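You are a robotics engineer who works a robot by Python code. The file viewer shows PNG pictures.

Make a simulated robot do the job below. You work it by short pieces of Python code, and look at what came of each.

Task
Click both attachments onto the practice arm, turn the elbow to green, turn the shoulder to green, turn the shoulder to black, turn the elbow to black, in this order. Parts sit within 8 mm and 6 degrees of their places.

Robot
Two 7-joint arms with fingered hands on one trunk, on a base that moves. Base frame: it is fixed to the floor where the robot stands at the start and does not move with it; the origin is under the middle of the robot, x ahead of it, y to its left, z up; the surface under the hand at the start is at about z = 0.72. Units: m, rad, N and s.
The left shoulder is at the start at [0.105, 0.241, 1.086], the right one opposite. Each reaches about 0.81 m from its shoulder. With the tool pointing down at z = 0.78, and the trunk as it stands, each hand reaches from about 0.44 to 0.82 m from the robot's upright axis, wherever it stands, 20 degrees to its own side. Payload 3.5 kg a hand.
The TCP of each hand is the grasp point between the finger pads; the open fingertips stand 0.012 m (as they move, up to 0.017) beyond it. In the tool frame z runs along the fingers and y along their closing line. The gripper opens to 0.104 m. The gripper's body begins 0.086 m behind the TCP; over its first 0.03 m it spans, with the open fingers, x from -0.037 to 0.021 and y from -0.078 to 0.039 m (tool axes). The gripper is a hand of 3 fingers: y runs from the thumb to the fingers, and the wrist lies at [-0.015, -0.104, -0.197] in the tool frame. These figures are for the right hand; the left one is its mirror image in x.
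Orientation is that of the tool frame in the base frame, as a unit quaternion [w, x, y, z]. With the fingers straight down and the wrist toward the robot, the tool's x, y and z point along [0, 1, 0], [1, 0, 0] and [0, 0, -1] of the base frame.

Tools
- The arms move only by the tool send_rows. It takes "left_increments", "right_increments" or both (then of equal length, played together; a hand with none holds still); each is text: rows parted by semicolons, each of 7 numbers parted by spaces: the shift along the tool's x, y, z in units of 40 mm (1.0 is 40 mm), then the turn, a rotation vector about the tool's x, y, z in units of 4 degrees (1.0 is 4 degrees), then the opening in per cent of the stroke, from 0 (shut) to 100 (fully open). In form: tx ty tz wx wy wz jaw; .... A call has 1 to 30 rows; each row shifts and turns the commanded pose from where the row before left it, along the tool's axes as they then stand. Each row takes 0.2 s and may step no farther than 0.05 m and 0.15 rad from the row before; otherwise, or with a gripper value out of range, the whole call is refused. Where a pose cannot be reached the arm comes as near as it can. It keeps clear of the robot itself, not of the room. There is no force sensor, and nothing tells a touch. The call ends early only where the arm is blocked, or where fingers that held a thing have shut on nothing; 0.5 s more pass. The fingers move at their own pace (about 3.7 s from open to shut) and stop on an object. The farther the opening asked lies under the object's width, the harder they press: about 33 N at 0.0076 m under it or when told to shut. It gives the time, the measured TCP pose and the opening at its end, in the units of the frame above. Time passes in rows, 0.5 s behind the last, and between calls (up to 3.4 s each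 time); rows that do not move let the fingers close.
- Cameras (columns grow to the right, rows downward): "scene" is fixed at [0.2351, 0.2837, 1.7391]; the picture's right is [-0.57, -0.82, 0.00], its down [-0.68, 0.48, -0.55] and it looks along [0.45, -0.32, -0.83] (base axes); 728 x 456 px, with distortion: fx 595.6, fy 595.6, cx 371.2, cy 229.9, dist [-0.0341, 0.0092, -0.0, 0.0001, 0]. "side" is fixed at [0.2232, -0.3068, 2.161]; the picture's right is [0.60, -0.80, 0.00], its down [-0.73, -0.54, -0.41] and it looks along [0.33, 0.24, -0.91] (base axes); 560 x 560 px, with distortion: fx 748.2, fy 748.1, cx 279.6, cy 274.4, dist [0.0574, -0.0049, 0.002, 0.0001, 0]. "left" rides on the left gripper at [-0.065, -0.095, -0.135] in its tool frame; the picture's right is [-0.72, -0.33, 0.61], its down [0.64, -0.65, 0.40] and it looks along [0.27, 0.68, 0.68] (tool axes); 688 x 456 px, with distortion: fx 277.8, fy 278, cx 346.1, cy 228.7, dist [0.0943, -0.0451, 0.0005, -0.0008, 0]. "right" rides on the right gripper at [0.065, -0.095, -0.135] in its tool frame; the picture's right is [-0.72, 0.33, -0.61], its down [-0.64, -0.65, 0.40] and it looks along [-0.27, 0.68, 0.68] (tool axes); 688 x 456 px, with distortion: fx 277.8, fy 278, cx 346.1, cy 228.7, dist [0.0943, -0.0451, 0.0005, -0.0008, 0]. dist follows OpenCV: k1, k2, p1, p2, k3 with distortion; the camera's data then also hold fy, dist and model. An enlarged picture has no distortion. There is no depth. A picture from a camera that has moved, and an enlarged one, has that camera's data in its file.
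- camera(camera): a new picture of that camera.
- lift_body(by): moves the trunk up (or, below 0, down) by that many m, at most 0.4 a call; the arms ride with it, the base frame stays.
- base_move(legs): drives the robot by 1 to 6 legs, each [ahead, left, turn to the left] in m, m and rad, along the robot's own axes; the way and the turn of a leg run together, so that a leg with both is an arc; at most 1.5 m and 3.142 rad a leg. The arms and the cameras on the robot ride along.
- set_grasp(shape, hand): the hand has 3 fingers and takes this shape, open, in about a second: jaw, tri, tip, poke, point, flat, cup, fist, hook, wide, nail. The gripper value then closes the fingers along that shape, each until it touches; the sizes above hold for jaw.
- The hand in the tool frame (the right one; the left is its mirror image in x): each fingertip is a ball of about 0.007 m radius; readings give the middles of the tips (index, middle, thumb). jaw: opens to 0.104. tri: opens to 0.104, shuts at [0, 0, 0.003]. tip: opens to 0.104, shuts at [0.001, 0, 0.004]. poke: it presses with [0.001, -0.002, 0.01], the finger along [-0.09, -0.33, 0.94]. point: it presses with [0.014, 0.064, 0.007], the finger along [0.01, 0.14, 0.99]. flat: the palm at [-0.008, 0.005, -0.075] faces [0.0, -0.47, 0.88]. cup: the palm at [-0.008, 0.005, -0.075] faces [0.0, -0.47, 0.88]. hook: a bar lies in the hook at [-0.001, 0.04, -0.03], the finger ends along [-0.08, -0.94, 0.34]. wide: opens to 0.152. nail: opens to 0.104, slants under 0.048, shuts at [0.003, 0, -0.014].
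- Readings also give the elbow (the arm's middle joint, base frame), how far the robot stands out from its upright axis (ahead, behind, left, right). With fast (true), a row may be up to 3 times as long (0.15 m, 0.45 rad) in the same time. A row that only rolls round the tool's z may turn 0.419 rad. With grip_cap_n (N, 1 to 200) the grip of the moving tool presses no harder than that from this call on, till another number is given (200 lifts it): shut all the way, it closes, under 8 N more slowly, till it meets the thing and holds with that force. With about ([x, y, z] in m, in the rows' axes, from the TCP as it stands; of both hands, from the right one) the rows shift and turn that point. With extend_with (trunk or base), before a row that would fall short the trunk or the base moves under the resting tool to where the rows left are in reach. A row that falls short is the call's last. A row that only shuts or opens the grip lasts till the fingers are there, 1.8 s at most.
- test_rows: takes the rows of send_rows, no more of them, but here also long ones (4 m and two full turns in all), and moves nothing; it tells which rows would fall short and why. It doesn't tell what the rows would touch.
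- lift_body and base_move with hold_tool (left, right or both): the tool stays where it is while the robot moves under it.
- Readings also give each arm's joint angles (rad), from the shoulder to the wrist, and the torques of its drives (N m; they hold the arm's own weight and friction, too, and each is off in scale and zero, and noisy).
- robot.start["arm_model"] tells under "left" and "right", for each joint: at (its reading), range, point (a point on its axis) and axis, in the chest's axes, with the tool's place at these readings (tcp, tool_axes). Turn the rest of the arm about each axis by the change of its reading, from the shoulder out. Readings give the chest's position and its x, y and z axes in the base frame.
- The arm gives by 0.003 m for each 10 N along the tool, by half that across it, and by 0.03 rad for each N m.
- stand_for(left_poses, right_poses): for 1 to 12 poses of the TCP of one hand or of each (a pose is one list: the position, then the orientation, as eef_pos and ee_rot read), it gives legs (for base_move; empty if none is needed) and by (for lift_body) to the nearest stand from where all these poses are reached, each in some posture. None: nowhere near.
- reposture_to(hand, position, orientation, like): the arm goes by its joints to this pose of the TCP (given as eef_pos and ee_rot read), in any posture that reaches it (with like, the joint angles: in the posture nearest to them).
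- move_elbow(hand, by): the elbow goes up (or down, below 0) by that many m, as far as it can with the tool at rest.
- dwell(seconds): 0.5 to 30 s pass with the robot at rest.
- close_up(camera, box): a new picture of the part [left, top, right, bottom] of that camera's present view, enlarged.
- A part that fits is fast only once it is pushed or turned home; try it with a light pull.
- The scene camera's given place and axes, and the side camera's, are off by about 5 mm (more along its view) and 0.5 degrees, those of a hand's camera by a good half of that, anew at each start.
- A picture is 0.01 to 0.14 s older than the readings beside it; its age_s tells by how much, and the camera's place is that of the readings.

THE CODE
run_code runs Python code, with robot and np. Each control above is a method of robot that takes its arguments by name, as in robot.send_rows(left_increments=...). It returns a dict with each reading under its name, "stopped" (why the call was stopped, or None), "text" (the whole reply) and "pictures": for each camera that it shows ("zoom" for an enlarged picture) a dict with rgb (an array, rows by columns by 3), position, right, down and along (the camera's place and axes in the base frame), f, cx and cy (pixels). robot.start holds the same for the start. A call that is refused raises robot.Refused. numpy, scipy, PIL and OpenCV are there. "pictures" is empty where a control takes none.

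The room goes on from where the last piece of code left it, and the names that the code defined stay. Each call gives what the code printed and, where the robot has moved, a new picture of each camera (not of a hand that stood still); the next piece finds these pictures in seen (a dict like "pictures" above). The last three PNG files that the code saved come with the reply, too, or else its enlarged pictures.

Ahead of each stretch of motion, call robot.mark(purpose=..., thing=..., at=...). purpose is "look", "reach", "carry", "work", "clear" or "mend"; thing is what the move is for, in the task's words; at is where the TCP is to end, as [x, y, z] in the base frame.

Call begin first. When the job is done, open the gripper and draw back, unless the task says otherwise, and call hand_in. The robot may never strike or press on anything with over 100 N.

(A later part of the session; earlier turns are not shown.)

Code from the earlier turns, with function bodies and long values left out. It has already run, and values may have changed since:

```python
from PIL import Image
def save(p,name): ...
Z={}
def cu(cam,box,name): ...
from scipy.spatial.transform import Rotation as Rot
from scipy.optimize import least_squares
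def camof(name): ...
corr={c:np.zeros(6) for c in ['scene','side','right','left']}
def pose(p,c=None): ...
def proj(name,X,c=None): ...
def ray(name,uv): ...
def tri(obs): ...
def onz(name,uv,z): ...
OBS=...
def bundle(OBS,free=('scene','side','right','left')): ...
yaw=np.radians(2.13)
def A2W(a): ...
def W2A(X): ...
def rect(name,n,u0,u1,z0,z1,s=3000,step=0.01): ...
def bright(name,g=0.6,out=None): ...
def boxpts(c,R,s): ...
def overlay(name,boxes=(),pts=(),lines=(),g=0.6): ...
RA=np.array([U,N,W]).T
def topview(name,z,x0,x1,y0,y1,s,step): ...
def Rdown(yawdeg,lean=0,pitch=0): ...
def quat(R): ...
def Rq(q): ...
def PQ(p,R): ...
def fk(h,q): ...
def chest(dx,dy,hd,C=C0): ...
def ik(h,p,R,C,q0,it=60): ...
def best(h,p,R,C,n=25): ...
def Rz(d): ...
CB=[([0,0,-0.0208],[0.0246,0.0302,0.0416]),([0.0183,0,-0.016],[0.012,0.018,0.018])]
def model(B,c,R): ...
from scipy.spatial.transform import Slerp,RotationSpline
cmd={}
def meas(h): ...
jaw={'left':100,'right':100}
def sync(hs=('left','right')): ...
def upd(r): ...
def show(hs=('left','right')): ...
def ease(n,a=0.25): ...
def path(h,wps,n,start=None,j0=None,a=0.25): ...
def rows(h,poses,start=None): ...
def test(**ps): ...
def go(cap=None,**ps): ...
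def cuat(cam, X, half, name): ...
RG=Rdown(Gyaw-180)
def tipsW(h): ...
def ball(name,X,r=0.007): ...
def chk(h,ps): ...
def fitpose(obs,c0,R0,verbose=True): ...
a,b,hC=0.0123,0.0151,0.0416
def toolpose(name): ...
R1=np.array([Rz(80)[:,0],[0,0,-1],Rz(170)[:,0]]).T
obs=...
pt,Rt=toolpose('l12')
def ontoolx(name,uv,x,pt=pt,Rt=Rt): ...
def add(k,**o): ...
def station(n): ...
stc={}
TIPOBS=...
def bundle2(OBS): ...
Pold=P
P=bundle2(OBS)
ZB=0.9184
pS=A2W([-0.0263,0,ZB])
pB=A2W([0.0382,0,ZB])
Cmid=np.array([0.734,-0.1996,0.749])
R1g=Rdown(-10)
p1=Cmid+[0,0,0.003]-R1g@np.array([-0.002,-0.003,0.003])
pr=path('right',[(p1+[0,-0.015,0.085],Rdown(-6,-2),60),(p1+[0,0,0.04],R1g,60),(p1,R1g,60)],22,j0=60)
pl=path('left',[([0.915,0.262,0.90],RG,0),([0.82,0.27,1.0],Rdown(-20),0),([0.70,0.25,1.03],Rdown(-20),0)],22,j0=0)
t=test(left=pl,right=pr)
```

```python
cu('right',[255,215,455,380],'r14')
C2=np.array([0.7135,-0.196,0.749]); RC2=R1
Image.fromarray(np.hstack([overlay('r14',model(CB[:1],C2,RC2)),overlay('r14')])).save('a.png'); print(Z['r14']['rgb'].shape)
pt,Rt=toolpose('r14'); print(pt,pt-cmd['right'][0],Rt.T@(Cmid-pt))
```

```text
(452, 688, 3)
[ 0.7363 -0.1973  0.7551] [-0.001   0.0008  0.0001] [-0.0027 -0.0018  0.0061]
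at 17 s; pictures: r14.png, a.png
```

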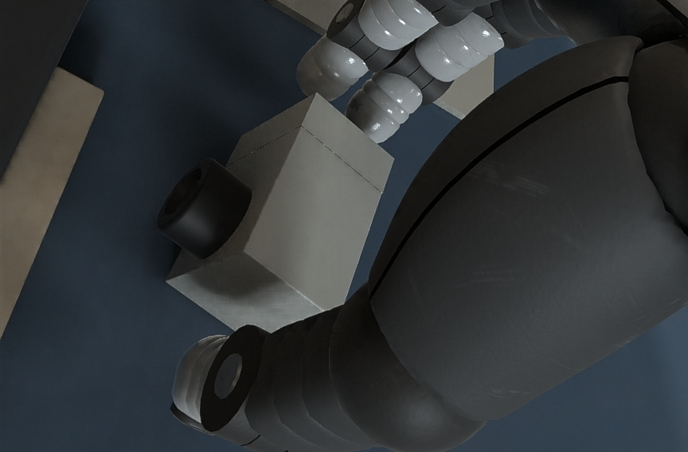

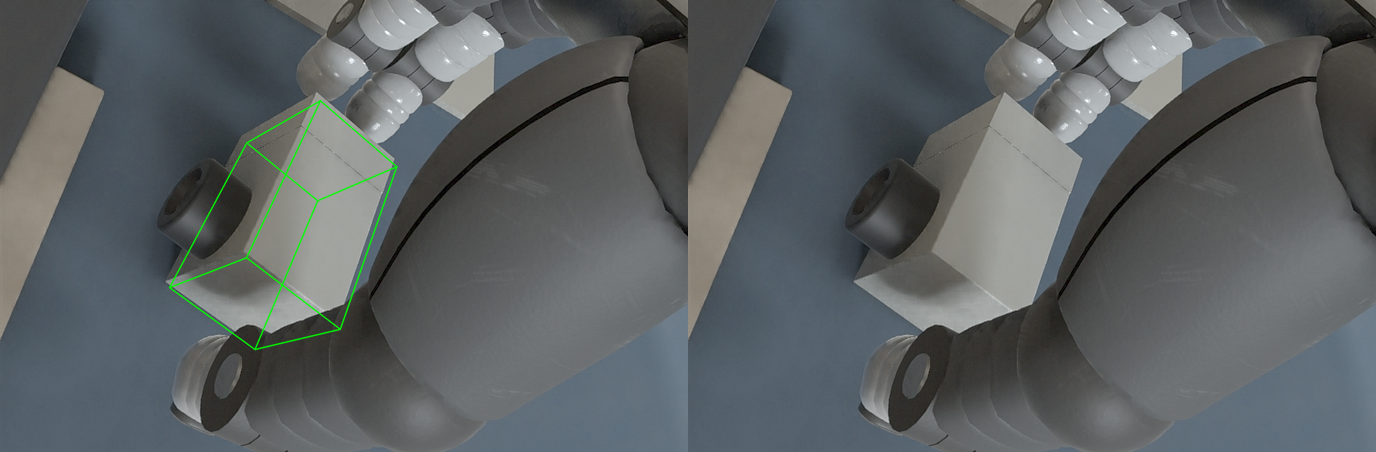

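```python
R1b=Rdown(45); p1b=p1+[-0.003,-0.04,0]
pr=[(p1,R1g,25),(p1,R1g,25)]+path('right',[(p1+[0,-0.005,0.003],Rdown(-4),25),(p1b+[0,0.005,0.003],Rdown(39),25),(p1b,R1b,25)],11,j0=25)+[(p1b,R1b,25),(p1b,R1b,58)]
chk('right',pr)
t=test(right=pr)
if t['text'].startswith('every'):
    robot.mark(purpose='mend',thing='camera attachment',at=[float(v) for v in p1b])
    r=go(cap=9,right=pr)
    cu('right',[255,215,455,380],'r15'); bright('r15',0.6,'a')
```

```text
right max step 0.004560044859428469 0.11289208480919802
every row is in reach
right fingertips at the last pose, as now bent (base frame): [[0.756, -0.206, 0.751], [0.768, -0.218, 0.751], [0.706, -0.265, 0.752]]
t 21.6 stopped None chest [0.2892, -0.0097, 1.0887]
right [ 0.7333 -0.2361  0.7575] err mm [-1.   2.1  2.5] deg [ 0.34  0.23 -0.18] w 0.0592 
  q [1.614, 0.901, -1.735, 1.756, 1.386, -0.635, 0.003] tq [7.95, 0.82, 9.4, 0.19, 0.18, 0.17, -0.01] elbow [0.4614, -0.4888, 1.0353] 
  tips [[0.0062, 0.0373, 0.0039], [-0.0104, 0.037, 0.004], [0.0002, -0.0377, 0.0036]]
at 22 s; pictures: scene, right, side, r15.png, a.png
```

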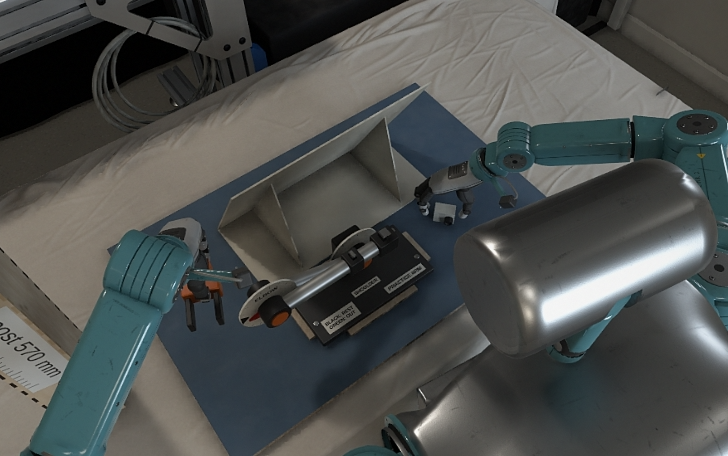

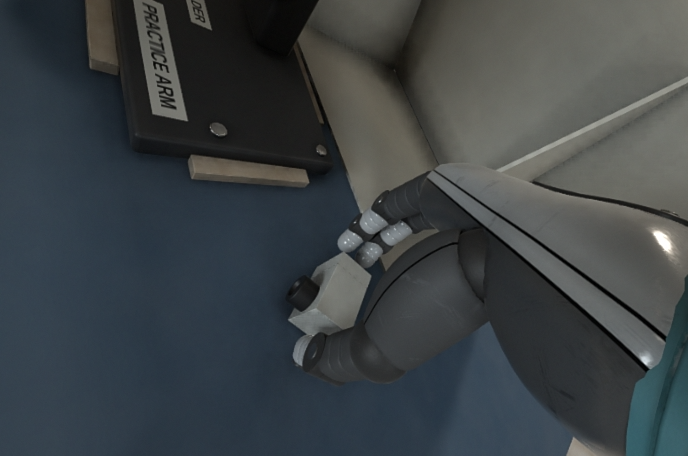

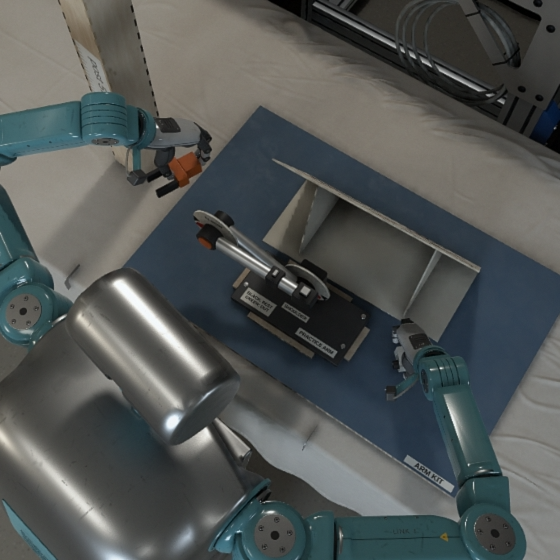

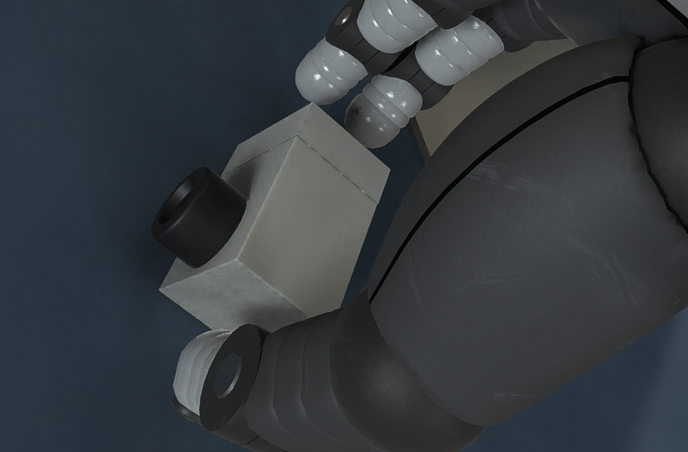

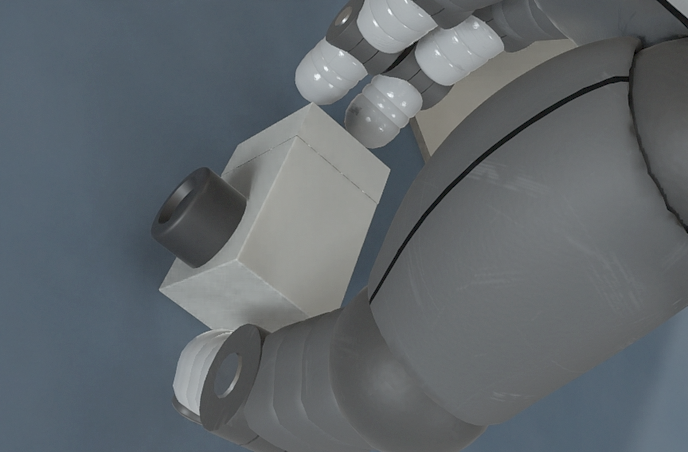

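```python
cu('scene',[420,190,470,235],'s15')
o=[('r15',[a,-b,-hC],(312,101)),('r15',[-a,-b,-hC],(391,169)),('r15',[a,-b,0],(238,260)),('r15',[a,b,0],(159,289)),('r15',[a,b,-hC],(238,145))]
C3,RC3=fitpose(o,[0.72,-0.255,0.75],Rz(55)@R1); print(C3,'\n',RC3)
pt,Rt=toolpose('r15'); print(pt-cmd['right'][0])
def lenslines(c,R,zl=-0.0145,rl=0.009,L=0.012):
    th=np.linspace(0,2*np.pi,40); return [c+np.stack([np.full(40,x),rl*np.cos(th),zl+rl*np.sin(th)],1)@R.T for x in(a,a+L)]
Image.fromarray(np.hstack([overlay(n,model(CB[:1],C3,RC3),lines=lenslines(C3,RC3))[:452] for n in['r15','s15']])).save('a.png')
yw=np.degrees(np.arctan2(RC3[1,0],RC3[0,0])); print(yw)
R2=Rdown(yw-180,45); RCp=Rdown(92.1,-45)
xc=Rz(yw)[:,0]; zc=Rz(yw+90)[:,0]
p2=np.r_[C3[:2],0.749]-0.0145*zc+0.006*xc+[0,0,0.0012]-R2@np.array([-0.002,-0.003,0.002])
pr=path('right',[(p1b+[0,0,0.035],Rdown(42,2),58),(p2+[0,0,0.055]-0.01*R2[:,2],Rdown(-5,25),58),(p2+[0,0,0.035]-0.012*R2[:,2],R2,58)],18,a=0.15); chk('right',pr)
test(right=pr[3::4]+[(p2,R2,58)]+path('right',[(p2+[0,0,0.05],R2,0),([0.71,-0.24,0.92],Rdown(-10,20),0),([0.68,-0.14,1.0],Rdown(50,-20),0),(pS+[0,0,0.06],RCp,0),(pS+[0,0,0.02],RCp,0)],24,start=(p2,R2)))
```

```text
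res [ 1.2  0.4 -1.1 -0.4 -0.4 -0.5  0.   1.2  0.3 -0.8] sd [0.514  0.1356 0.6915 0.3627 0.3801 0.2725]
[ 0.7147 -0.2567  0.7516] 
 [[-0.6989 -0.0099 -0.7151]
 [ 0.7151  0.0032 -0.699 ]
 [ 0.0092 -0.9999  0.0048]]
[-0.0027 -0.0006  0.0023]
134.34354775449606
right max step 0.021400580552872858 0.11766985037489835
every row is in reach
right fingertips at the last pose, as now bent (base frame): [[0.661, 0.062, 0.932], [0.673, 0.062, 0.944], [0.668, -0.013, 0.937]]
at 22 s; pictures: scene, side, s15.png, a.png
```

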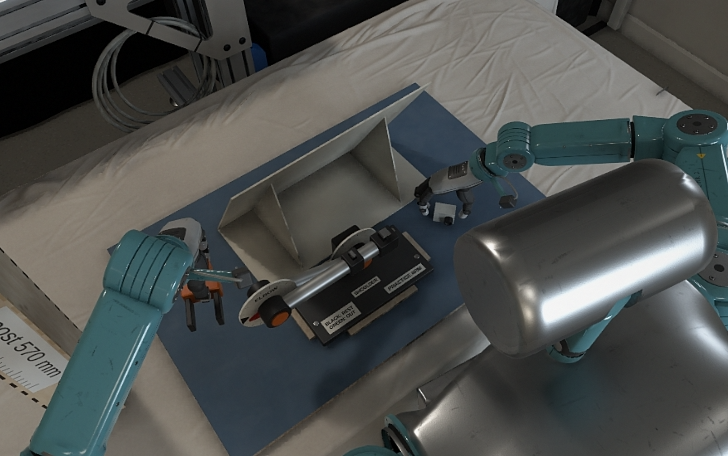

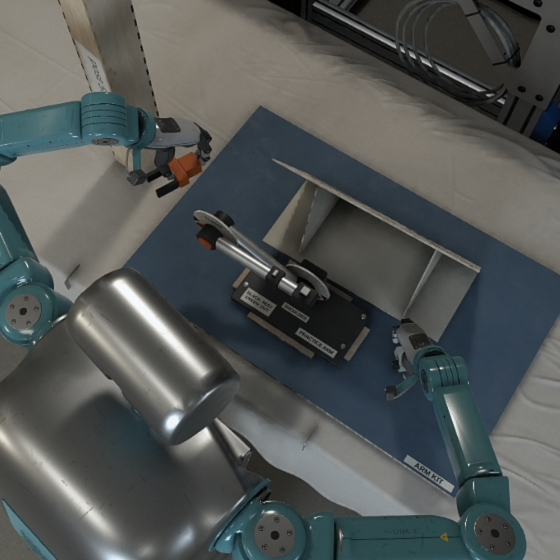

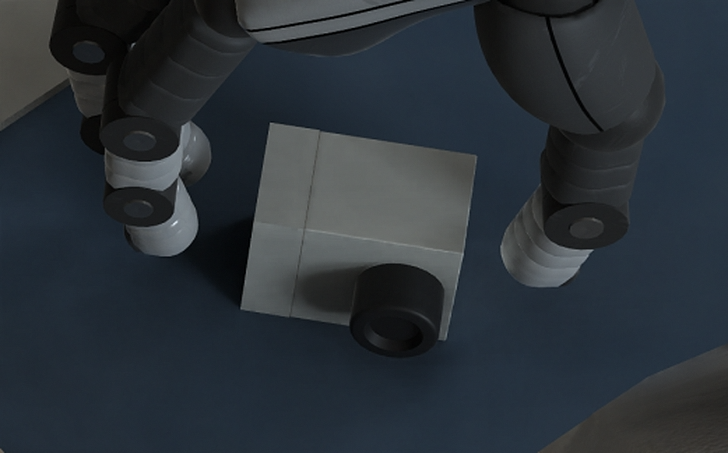

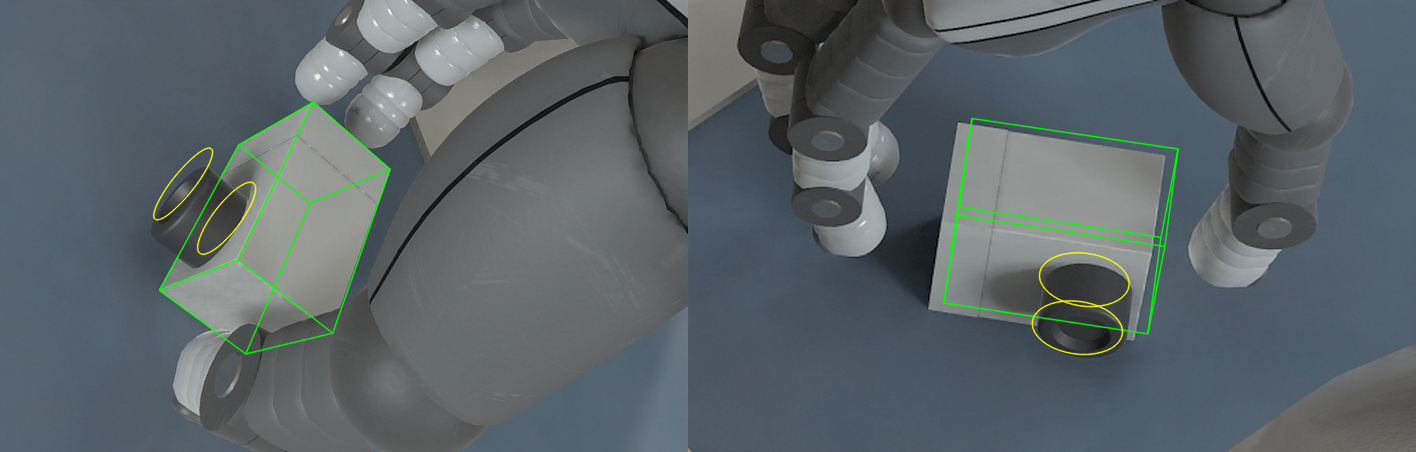

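```python
ZL=-0.0112
o2=[('s15',[-a,-b,-hC],(270,123)),('s15',[-a,-b,0],(477,155)),('s15',[a,-b,0],(464,252)),('s15',[a,-b,-hC],(253,222)),('s15',[a,b,-hC],(241,309)),('s15',[a,b,0],(447,339))]
C3b,_=fitpose(o+o2,C3,RC3,False); print(C3b)
p2=np.r_[C3b[:2],0.749]+ZL*zc+0.006*xc+[0,0,0.0012]-R2@np.array([-0.002,-0.003,0.002])
pr=path('right',[(p1b+[0,0,0.035],Rdown(42,2),58),(p2+[0,0,0.055]-0.005*R2[:,2],Rdown(-5,25),58),(p2+[0,0,0.04]-0.005*R2[:,2],R2,58),(p2+[0,0,0.015],R2,58)],20,a=0.15); chk('right',pr)
robot.mark(purpose='mend',thing='camera attachment',at=[float(v) for v in p2])
r=go(right=pr)
cu('right',[235,215,435,380],'r16'); cu('scene',[415,185,475,240],'s16')
Image.fromarray(np.hstack([overlay(n,model(CB[:1],C3b,RC3),lines=lenslines(C3b,RC3,ZL)+[ball(n,X) for X in tipsW('right')])[:452] for n in['r16','s16']])).save('a.png')
```

```text
[ 0.7174 -0.2559  0.7475]
right max step 0.01942440112024049 0.11140505997501839
t 26.0 stopped None chest [0.2886, -0.0099, 1.0891]
right [ 0.723  -0.2441  0.7668] err mm [-0.3  1.9 -1.2] deg [ 0.12 -0.16  0.05] w 0.0596 
  q [1.026, 1.004, -1.386, 2.173, -0.028, -1.107, 2.48] tq [4.94, 4.34, 7.87, 2.28, -1.0, -0.1, -0.04] elbow [0.3919, -0.5029, 0.9556] 
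  tips [[0.0062, 0.0373, 0.0039], [-0.0104, 0.037, 0.004], [0.0002, -0.0377, 0.0036]]
at 26 s; pictures: scene, right, side, r16.png, s16.png, a.png
```

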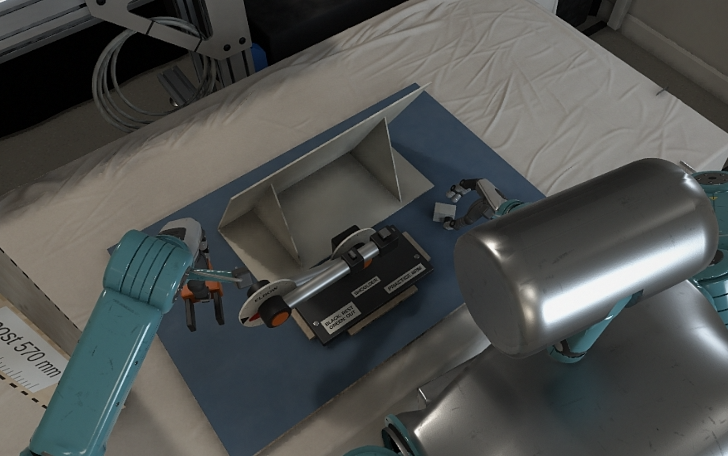

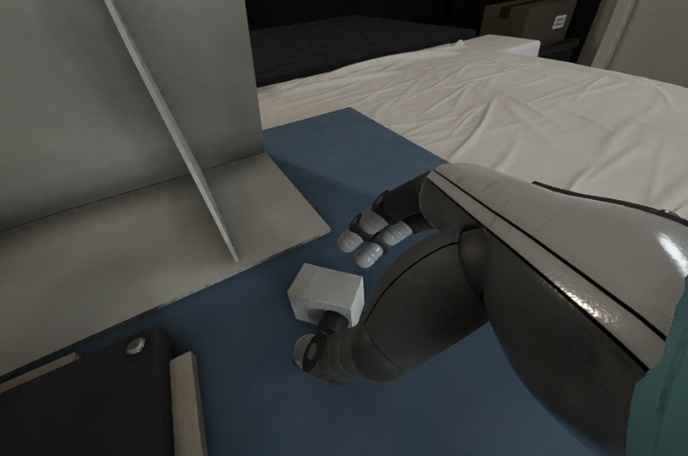

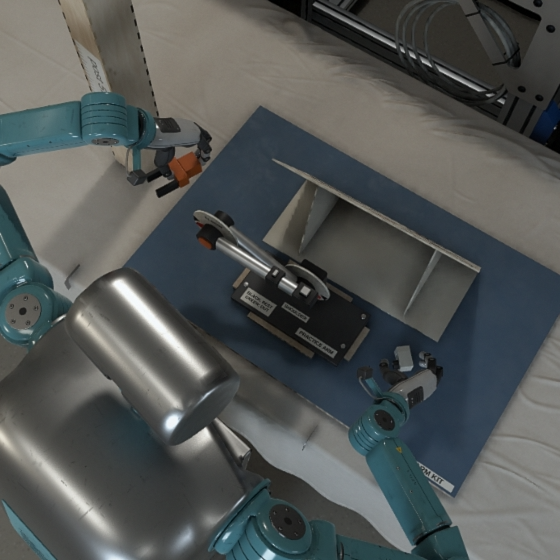

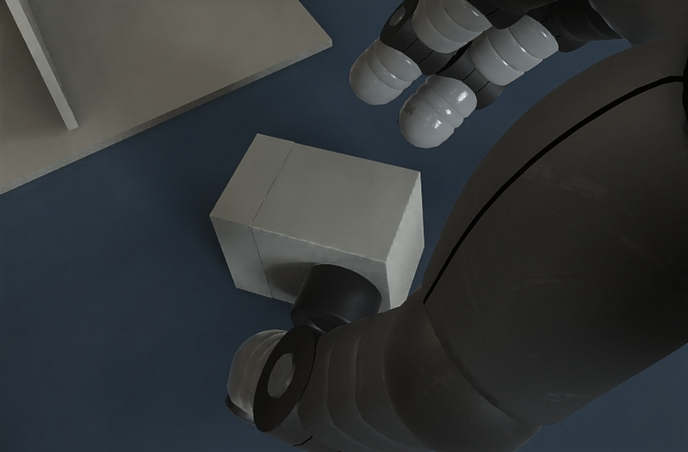

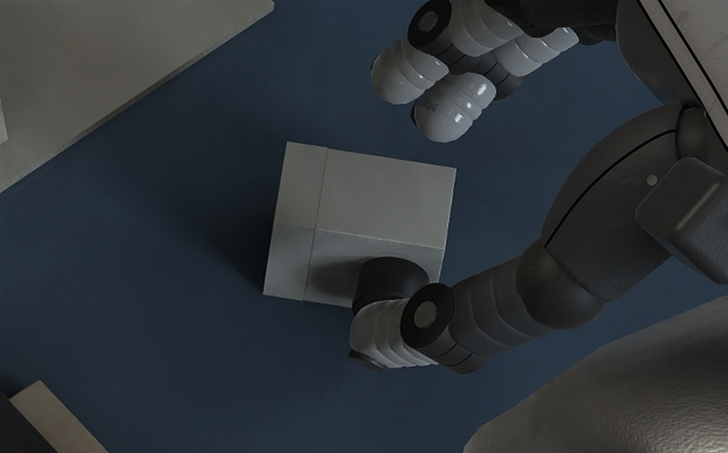

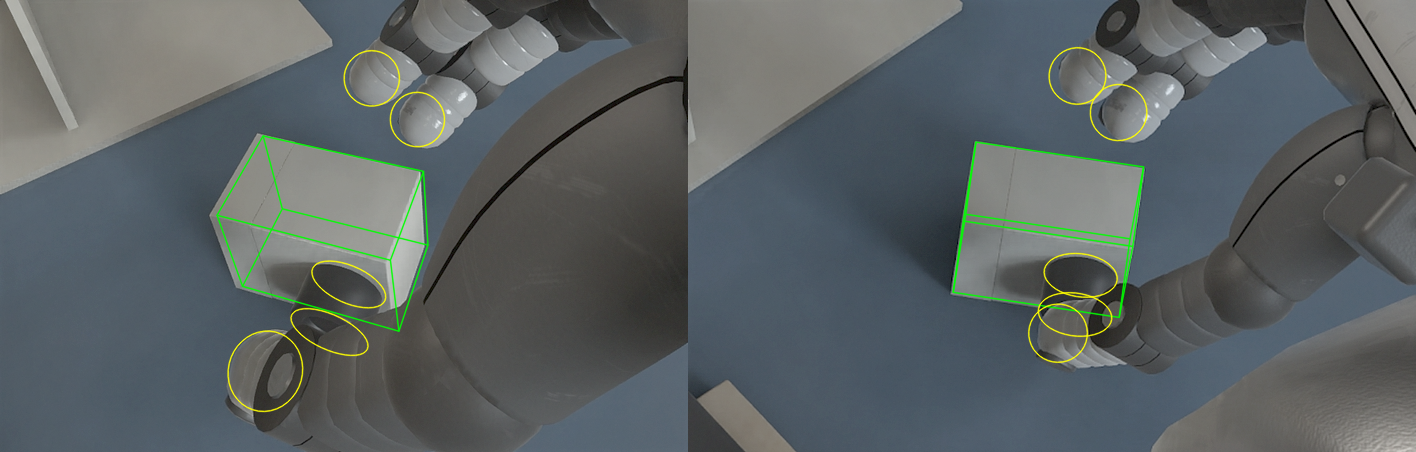

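```python
p2b=p2-0.0012*zc-0.001*xc+[0,0,0.0003]
pr=path('right',[(p2b,R2,58)],4)+[(p2b,R2,15)]
r=go(cap=14,right=pr)
cu('right',[255,220,435,355],'r17'); cu('scene',[415,185,475,240],'s17'); cu('side',[375,330,440,395],'d17')
Image.fromarray(np.hstack([overlay(n,model(CB[:1],C3b,RC3),lines=[ball(n,X) for X in tipsW('right')])[:452] for n in['r17','s17']])).save('a.png'); bright('r17',0.6,'b'); bright('d17',0.6,'c')
```

```text
t 28.4 stopped None chest [0.2886, -0.0099, 1.0891]
right [ 0.724  -0.2442  0.7536] err mm [-0.8  1.7  0.3] deg [ 0.12 -0.16  0.05] w 0.0309 
  q [0.998, 0.986, -1.389, 2.129, -0.065, -1.079, 2.494] tq [5.74, 3.69, 7.93, 2.39, -0.91, -0.16, -0.05] elbow [0.3927, -0.4979, 0.9525] 
  tips [[0.0053, 0.0206, 0.0042], [-0.0111, 0.0208, 0.0048], [0.0002, -0.0248, 0.0028]]
at 28 s; pictures: scene, right, side, a.png, b.png, c.png
```

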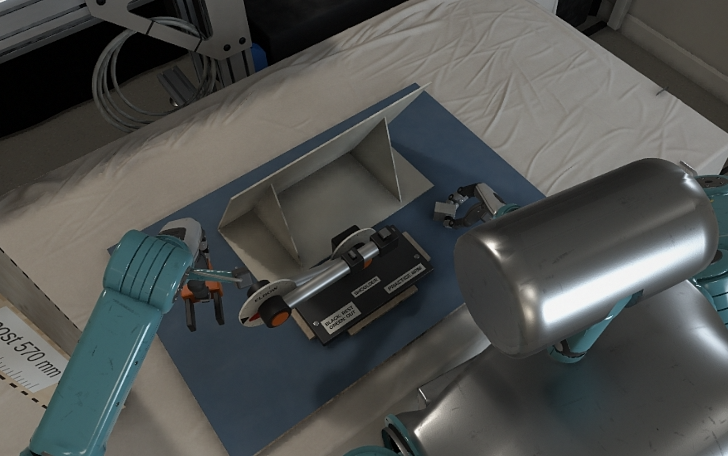

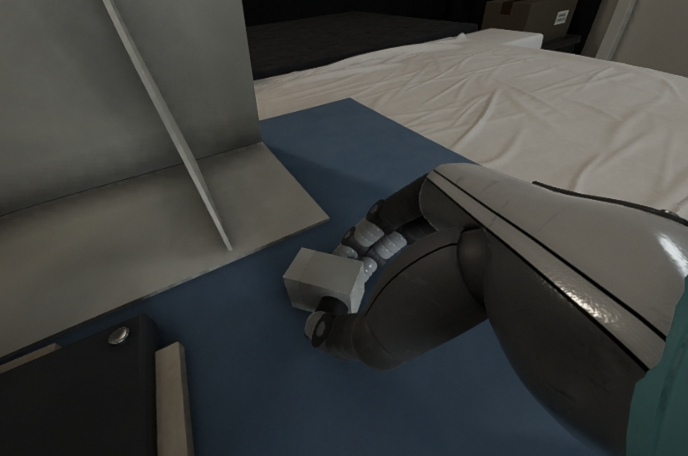

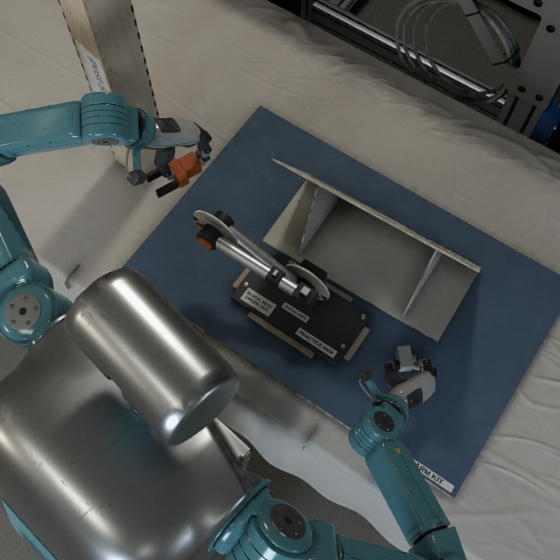

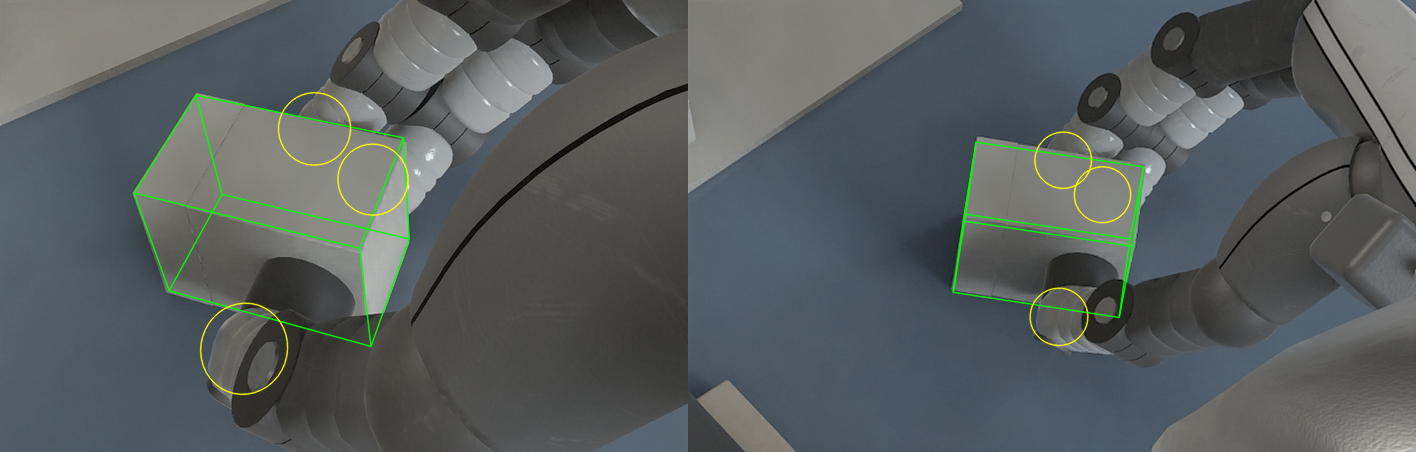

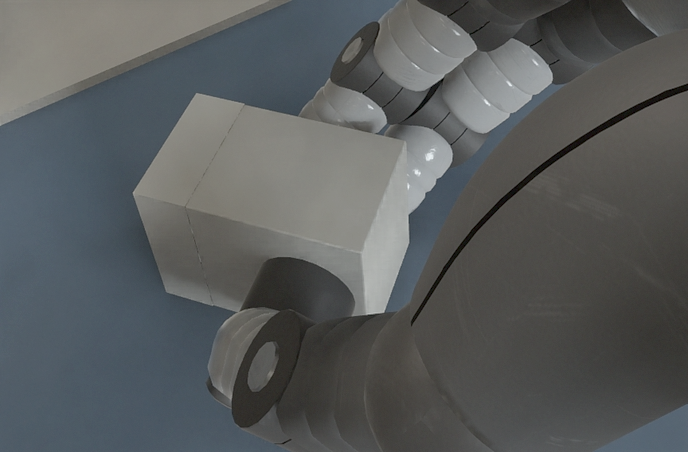

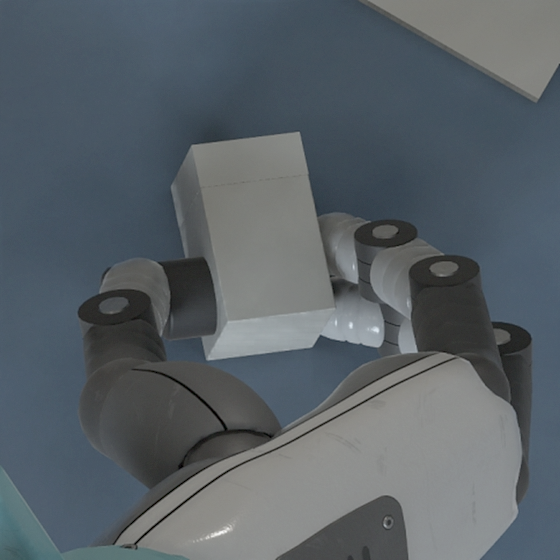

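```python
robot.mark(purpose='carry',thing='camera attachment',at=[float(v) for v in pS+[0,0,0.03]])
pr=path('right',[(p2b+[0,0,0.025],R2,15)],6)
r=go(right=pr)
cu('right',[255,220,435,355],'r18')
def diffim(n1,n2):
    A_=np.asarray(Z[n1]['rgb']).astype(float).mean(2);B_=np.asarray(Z[n2]['rgb']).astype(float).mean(2)
    return (255*(np.stack([A_,B_,B_],-1)/255)**0.6).astype(np.uint8)
Image.fromarray(diffim('r17','r18')).save('a.png'); bright('r18')
```

```text
t 30.0 stopped None chest [0.2887, -0.0099, 1.0888]
right [ 0.7227 -0.245   0.779 ] err mm [-2.1  0.9  0.7] deg [ 0.12 -0.16  0.05] w 0.0311 
  q [1.059, 1.016, -1.389, 2.194, 0.007, -1.119, 2.468] tq [5.64, 4.25, 8.32, 2.55, -0.89, -0.2, -0.07] elbow [0.3934, -0.5056, 0.9646] 
  tips [[0.0049, 0.021, 0.0035], [-0.0123, 0.0208, 0.0032], [-0.0004, -0.0241, 0.0017]]
at 30 s; pictures: scene, right, side, a.png, r18.png
```

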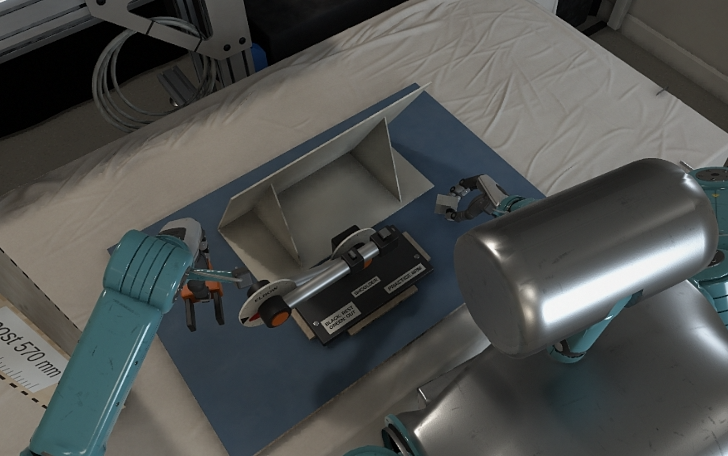

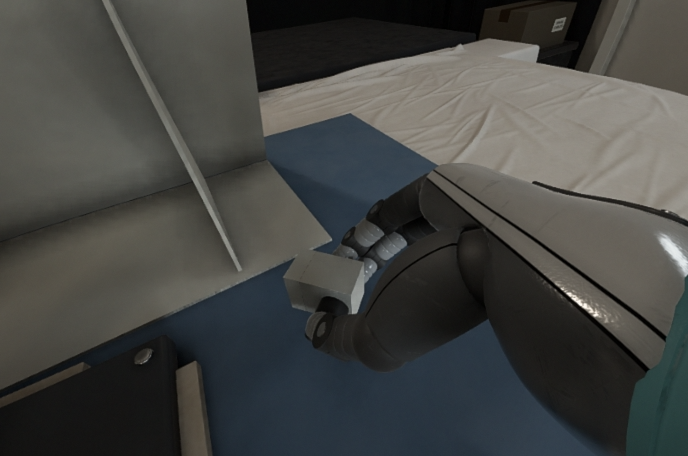

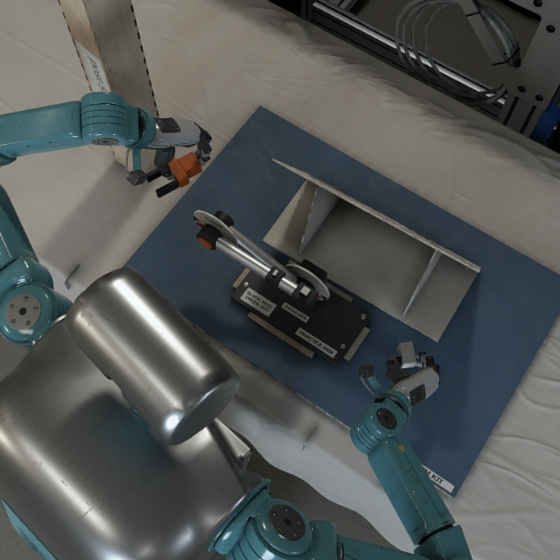

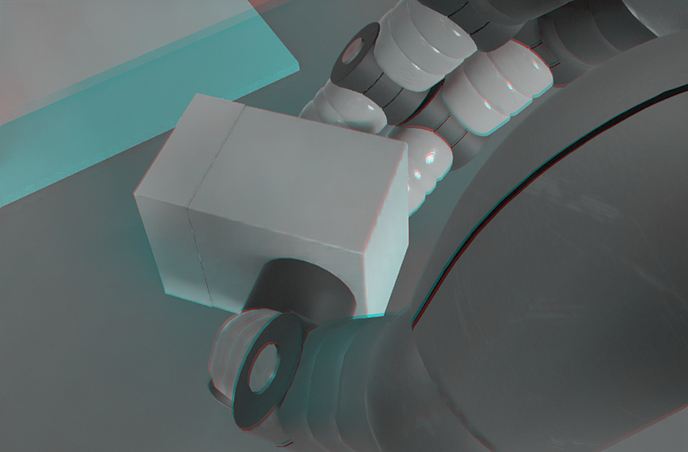

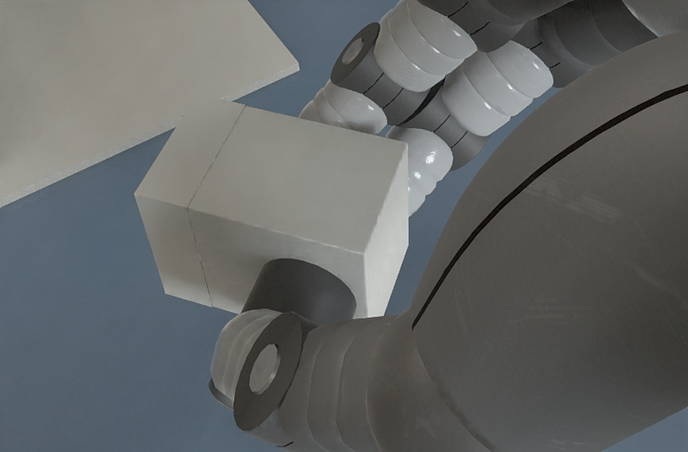

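```python
o=[('r18',[a,-b,-hC],(134,193)),('r18',[-a,-b,-hC],(197,94)),('r18',[a,-b,0],(364,254)),('r18',[-a,-b,0],(407,142)),('r18',[a,b,-hC],(165,292)),('r18',[-a,b,0],(409,243))]
pt,Rt=toolpose('r18'); c,R=fitpose(o,C3b+[0,0,0.025],RC3)
Ct=Rt.T@(c-R[:,2]*hC-pt); RCt=Rt.T@R; print(Ct,'\n',RCt)
Rgoal=RA@RCt.T; print('vs nominal',np.degrees(Rot.from_matrix(Rgoal@RCp.T).as_rotvec()))
pgoal=pS-Rgoal@Ct+[0.001,-0.001,0]
sl=Slerp([0,0.5,1],Rot.from_matrix([R2,Rdown(22,0,-12),Rgoal])); S_=lambda t: sl(t).as_matrix()
print(S_(0.5)[:,2])
pr=path('right',[([0.725,-0.245,0.86],S_(0.16),15),([0.715,-0.20,0.965],S_(0.5),15),([0.68,-0.08,1.0],S_(0.85),15),(pgoal+[0,-0.008,0.038],S_(0.995),15),(pgoal+[0,0,0.015],Rgoal,15)],30,a=0.12); chk('right',pr)
for p_,R_,_ in pr[::4]: print(p_,'wrist',p_+R_@[-0.015,-0.104,-0.197],'cam',p_+R_@[0.065,-0.095,-0.135])
t=test(right=pr)
if t['text'].startswith('every'):
    robot.mark(purpose='carry',thing='camera attachment',at=[float(v) for v in pgoal])
    r=go(right=pr)
```

```text
res [-0.1  0.2 -0.2  0.3 -0.2 -0.2  0.7 -0.   0.2 -0.3 -0.2  0.1] sd [0.3495 0.129  0.4572 0.264  0.2937 0.2354]
[0.0194 0.0018 0.0223] 
 [[ 0.0096 -0.6916 -0.7222]
 [-0.9999 -0.0143  0.0003]
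 [-0.0105  0.7221 -0.6917]]
vs nominal [ 0.0735 -1.2323  0.8478]
[ 0.1928  0.0779 -0.9781]
right max step 0.02495966730868022 0.10857435544157325
[ 0.7249 -0.2458  0.7824] wrist [ 0.5453 -0.2773  0.9113] cam [ 0.6225 -0.2123  0.9233]
[ 0.725  -0.2453  0.8449] wrist [ 0.5542 -0.2933  0.9805] cam [ 0.613  -0.2105  0.9781]
[ 0.7232 -0.2362  0.907 ] wrist [ 0.5693 -0.2994  1.0559] cam [ 0.5989 -0.2058  1.0299]
[ 0.7173 -0.2097  0.9555] wrist [ 0.584  -0.278   1.1211] cam [ 0.583  -0.1902  1.0698]
[ 0.7071 -0.1733  0.9806] wrist [ 0.5753 -0.2479  1.1446] cam [ 0.5562 -0.1776  1.0737]
[ 0.6898 -0.1176  0.9969] wrist [ 0.5553 -0.2058  1.1519] cam [ 0.5312 -0.1585  1.0652]
[ 0.672  -0.0434  0.9982] wrist [ 0.5408 -0.1455  1.1472] cam [ 0.5218 -0.1222  1.0502]
[0.6635 0.0199 0.9704] wrist [ 0.537  -0.0907  1.1174] cam [ 0.5259 -0.082   1.0168]
every row is in reach
right fingertips at the last pose, as now bent (base frame): [[0.66, 0.043, 0.957], [0.672, 0.044, 0.969], [0.665, -0.003, 0.962]]
t 36.4 stopped None chest [0.2888, -0.0099, 1.0886]
right [0.6621 0.0229 0.963 ] err mm [-1.4  1.1  0.1] deg [ 0.36  0.09 -0.05] w 0.0299 
  q [1.944, 0.387, -1.595, 2.255, 0.78, -0.986, 0.171] tq [7.33, 0.79, 8.96, -1.65, -0.82, -0.02, 0.03] elbow [0.5583, -0.3668, 1.1219] 
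  tips [[0.0059, 0.0208, 0.0035], [-0.0108, 0.0208, 0.0034], [0.0, -0.0247, 0.0033]]
at 36 s; pictures: scene, right, side
```

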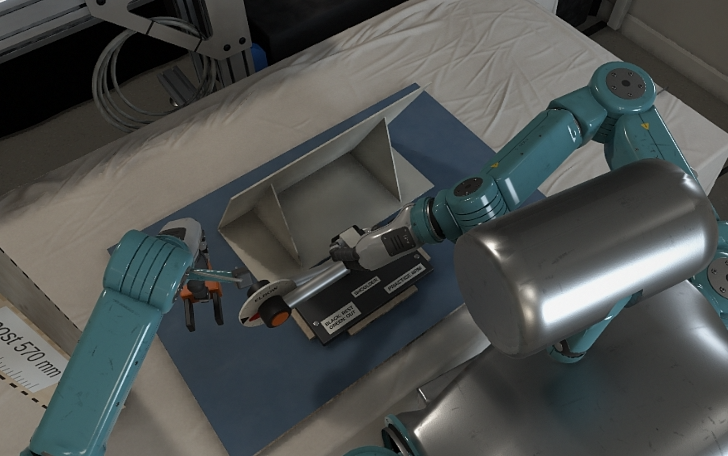

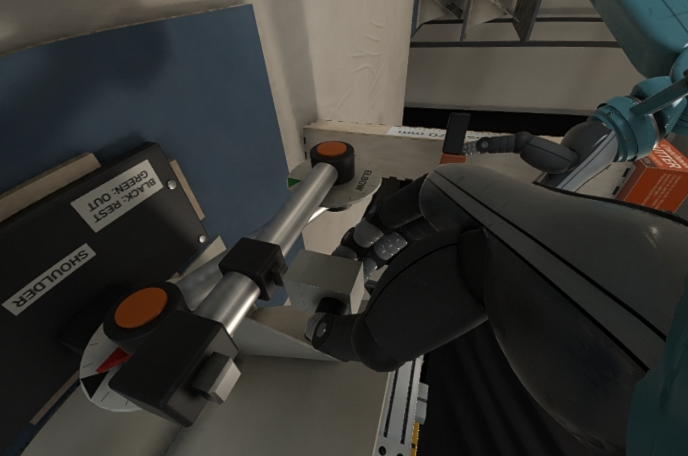

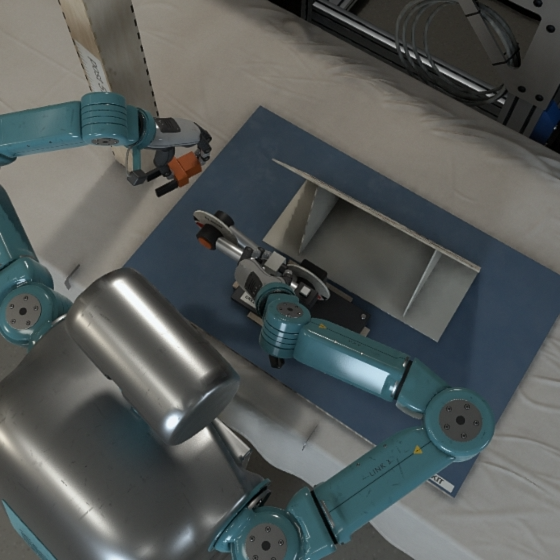

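```python
cu('right',[215,225,375,330],'r19'); cu('scene',[320,215,385,275],'s19'); cu('side',[245,235,310,300],'d19'); cu('left',[590,60,688,150],'l19')
cu('right',[265,130,395,220],'r20'); cu('right',[70,270,260,435],'r21')
SB=[boxpts(pB+[0,0,0.0045],RA,np.array([0.016,0.016,0.009])),boxpts(pS+[0,0,0.003],RA,np.array([0.008,0.014,0.006]))]
pt,Rt=toolpose('r19'); Rc=Rt@RCt; cc=pt+Rt@Ct+Rc[:,2]*hC
bright('r19',0.5,'a')
Image.fromarray(np.hstack([overlay(n,g=0.55)[:452] for n in['s19','l19']])).save('b.png')
bright('d19',0.55,'c')
```

```text
at 36 s; pictures: a.png, b.png, c.png
```

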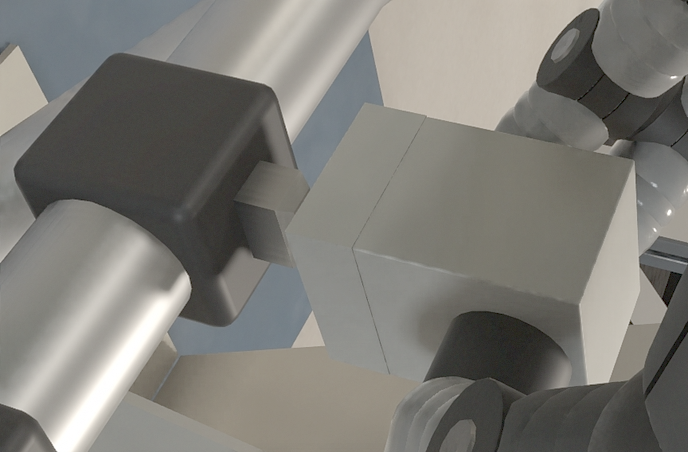

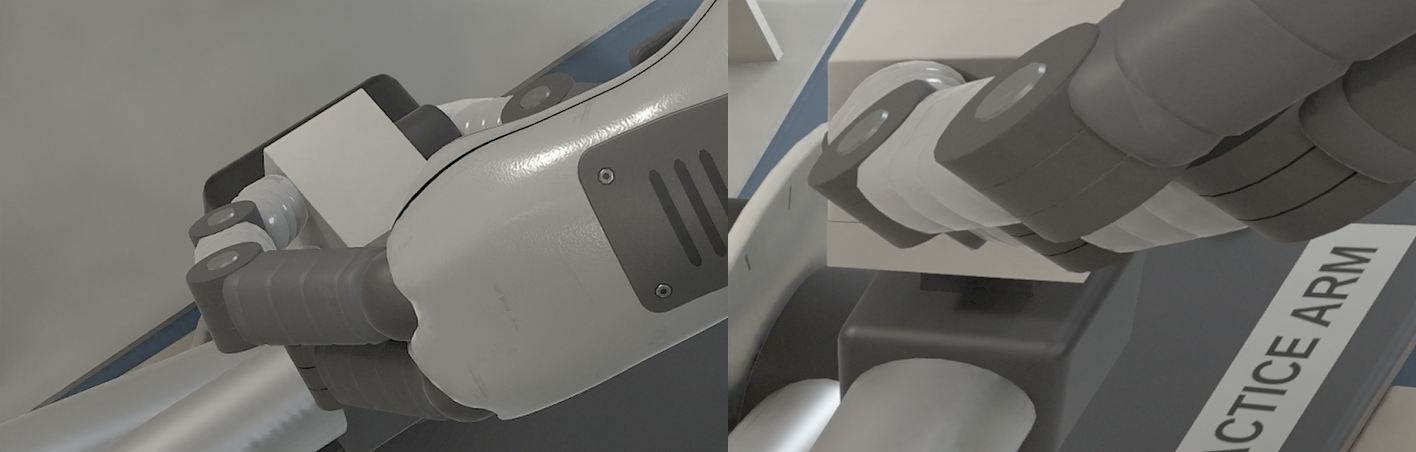

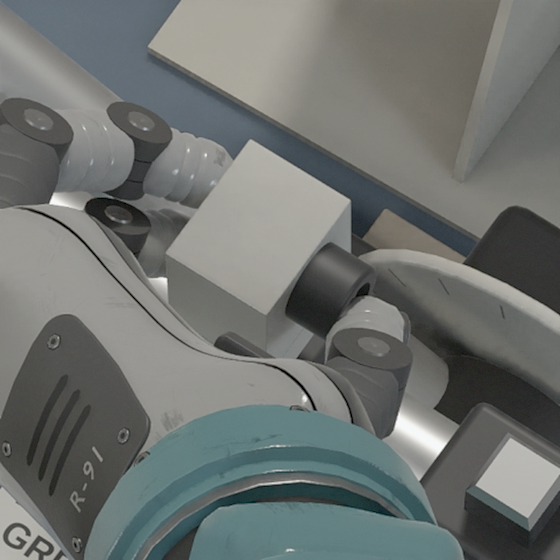

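```python
cu('right',[160,325,280,420],'r22')
bright('r22',0.5,'a'); bright('r21',0.5,'b'); bright('r20',0.5,'c')
```

```text
at 36 s; pictures: a.png, b.png, c.png
```

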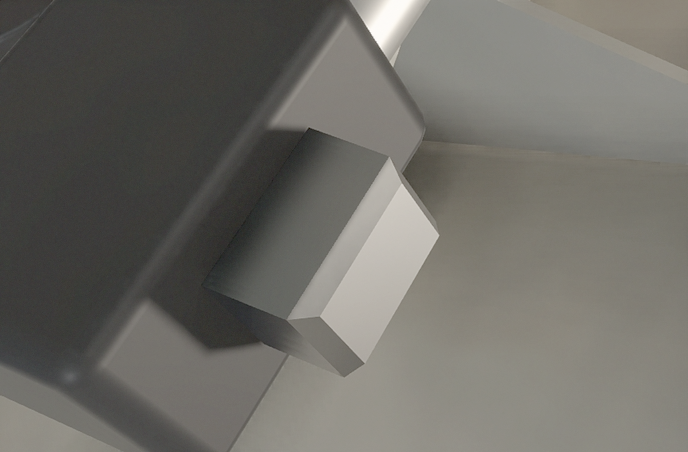

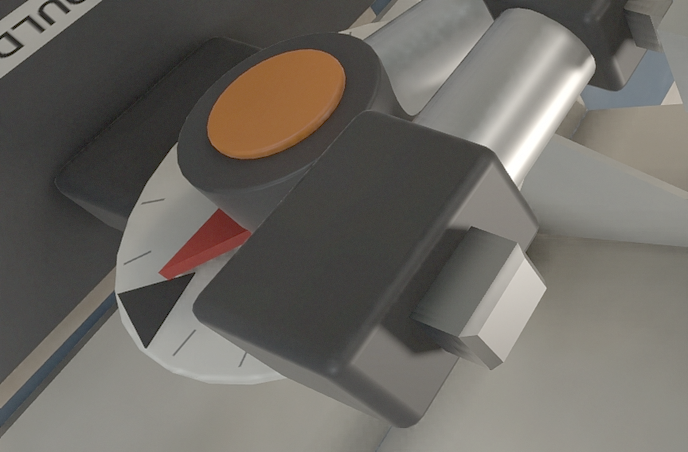

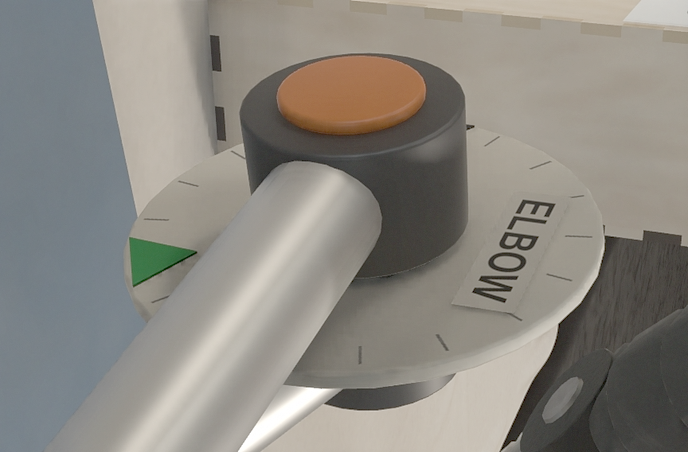

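```python
SOBS=[]
for k,o in OBS.items():
    if k[0] in 'BS':
        lvl='t' if len(k)==3 else k[1]; sn=1 if k[-2]=='+' else -1; su=-1 if k[-1]=='+' else 1
        if k=='S++': o={n:v for n,v in o.items() if n!='s4'}
        for n,uv in o.items(): SOBS.append((n,k[0],lvl,su,sn,uv,1.0 if lvl!='b' else 3.0))
SOBS+=[('r22','B','b',-1,-1,(309,127),1),('r22','B','b',1,-1,(204,285),1.5),('r22','B','o',-1,-1,(389,157),1),('r22','B','o',1,-1,(288,320),1),('r22','B','o',1,1,(344,377),1),
('r22','B','t',1,-1,(320,316),1),('r22','B','t',1,1,(364,364),1),('r22','B','t',-1,1,(439,236),1),('r22','B','t',-1,-1,(402,183),1),
('r19','S','b',1,-1,(235,200),1),('r19','S','b',-1,-1,(261,161),1),('r19','S','b',1,1,(253,258),1),('r19','S','o',1,-1,(276,211),1),('r19','S','o',-1,-1,(302,169),1),
('d19','B','t',-1,1,(511,437),1),('d19','B','t',-1,-1,(475,485),1),('d19','B','t',1,-1,(531,518),1),
('l19','S','b',-1,1,(193,290),3)]
def studpt(sp,w,lvl,su,sn):
    x,y,z,yw_,D,wB,hB,HB,wu,wn,hS,HS,ch,tilt=sp
    if w=='B': q=[D+su*(wB-(ch if lvl=='t' else 0)),sn*(wB-(ch if lvl=='t' else 0)),{'b':0,'o':hB,'t':HB}[lvl]]
    else: q=[su*(wu-(ch if lvl=='t' else 0)),sn*(wn-(ch if lvl=='t' else 0)),{'b':0,'o':hS,'t':HS}[lvl]]
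    return np.array([x,y,z])+Rz(np.degrees(yw_)-90)@Rot.from_euler('y',tilt).as_matrix()@q
sp0=np.array([*pS,yaw,0.0645,0.008,0.009,0.012,0.004,0.007,0.006,0.009,0.0015,0])
def jointfit(POBS,c0,R0,SOBS):
    sts=sorted({station(o[0]) for o in POBS+SOBS if o[0][0] in 'rl' and station(o[0]) not in stc}); ss=np.array([.0012]*3+[.003]*3)
    def f(x):
        sp=x[:14]; c=x[14:17]; R=Rot.from_rotvec(x[17:20]).as_matrix()@R0; sc=x[20:].reshape(-1,6)
        def cc(n): return corr[camof(n)]+(0 if n[0] in 'sd' else stc[station(n)] if station(n) in stc else sc[sts.index(station(n))])
        r=[(sc/ss).ravel(),[(sp[3]-yaw)/0.002,sp[13]/0.005]]
        for n,w,lvl,su,sn,uv,s in SOBS: r.append((proj(n,studpt(sp,w,lvl,su,sn),cc(n))-uv)/s)
        for n,m,uv in POBS: r.append(proj(n,c+R@np.array(m),cc(n))-uv)
        return np.concatenate(r)
    s=least_squares(f,np.r_[sp0,c0,0,0,0,np.zeros(6*len(sts))],x_scale=0.002,loss='soft_l1',f_scale=1.5)
    print('sp',s.x[:14],'rms',np.sqrt(np.mean(s.fun**2))); print('part res',s.fun[-2*len(POBS):].round(1)); 
    new={st:s.x[20+6*i:26+6*i] for i,st in enumerate(sts)}; print(list(new.values()))
    return s.x[:14],s.x[14:17],Rot.from_rotvec(s.x[17:20]).as_matrix()@R0,new
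PO=[('s19',[-a,b,0],(264,149)),('s19',[a,b,0],(361,88)),('d19',[-a,b,0],(250,140)),('d19',[a,b,0],(350,200)),('d19',[a,-b,0],(266,315)),('d19',[-a,-b,0],(166,253)),
('r19',[a,-b,-hC],(286,231)),('r19',[-a,-b,-hC],(366,102)),('r19',[a,-b,0],(579,304)),('r19',[-a,-b,0],(635,160)),('r19',[a,b,-hC],(327,358)),('r19',[-a,b,0],(639,291)),
('l19',[-a,b,-hC],(99,266)),('l19',[-a,-b,-hC],(357,282)),('l19',[-a,b,0],(101,60))]
sp,c,R,new=jointfit(PO,cc,Rc,SOBS)
RS=Rz(np.degrees(sp[3])-90)@Rot.from_euler('y',sp[13]).as_matrix()
print('bottom rel stud (u,n,z) mm',1000*RS.T@(c-R[:,2]*hC-sp[:3]),'rot deg',np.degrees(Rot.from_matrix(RS.T@R).as_rotvec()))
```

```text
sp [ 0.6652  0.0247  0.9179  0.0364  0.0647  0.0079  0.0097  0.0118  0.004   0.0071  0.0069  0.0091  0.0014 -0.0007] rms 1.1498343019915362
part res [-0.7 -0.2 -0.   0.3  0.3  1.6 -0.2  3.   0.2  0.2  0.2 -0.1  0.9 -0.2  0.   2.3  0.2 -0.  -0.7  1.3  2.3 -2.  -0.4 -0.8  4.3 -0.3 -2.  -0.5 -0.   0.7]
[array([ 0.0022, -0.0011,  0.0034,  0.0014,  0.0015, -0.0013]), array([ 0.0004, -0.0016,  0.0003,  0.0016,  0.0017, -0.0018])]
bottom rel stud (u,n,z) mm [-0.3762  0.1663 15.0971] rot deg [0.8092 0.125  0.2097]
at 36 s; pictures: none, as the robot has not moved
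```

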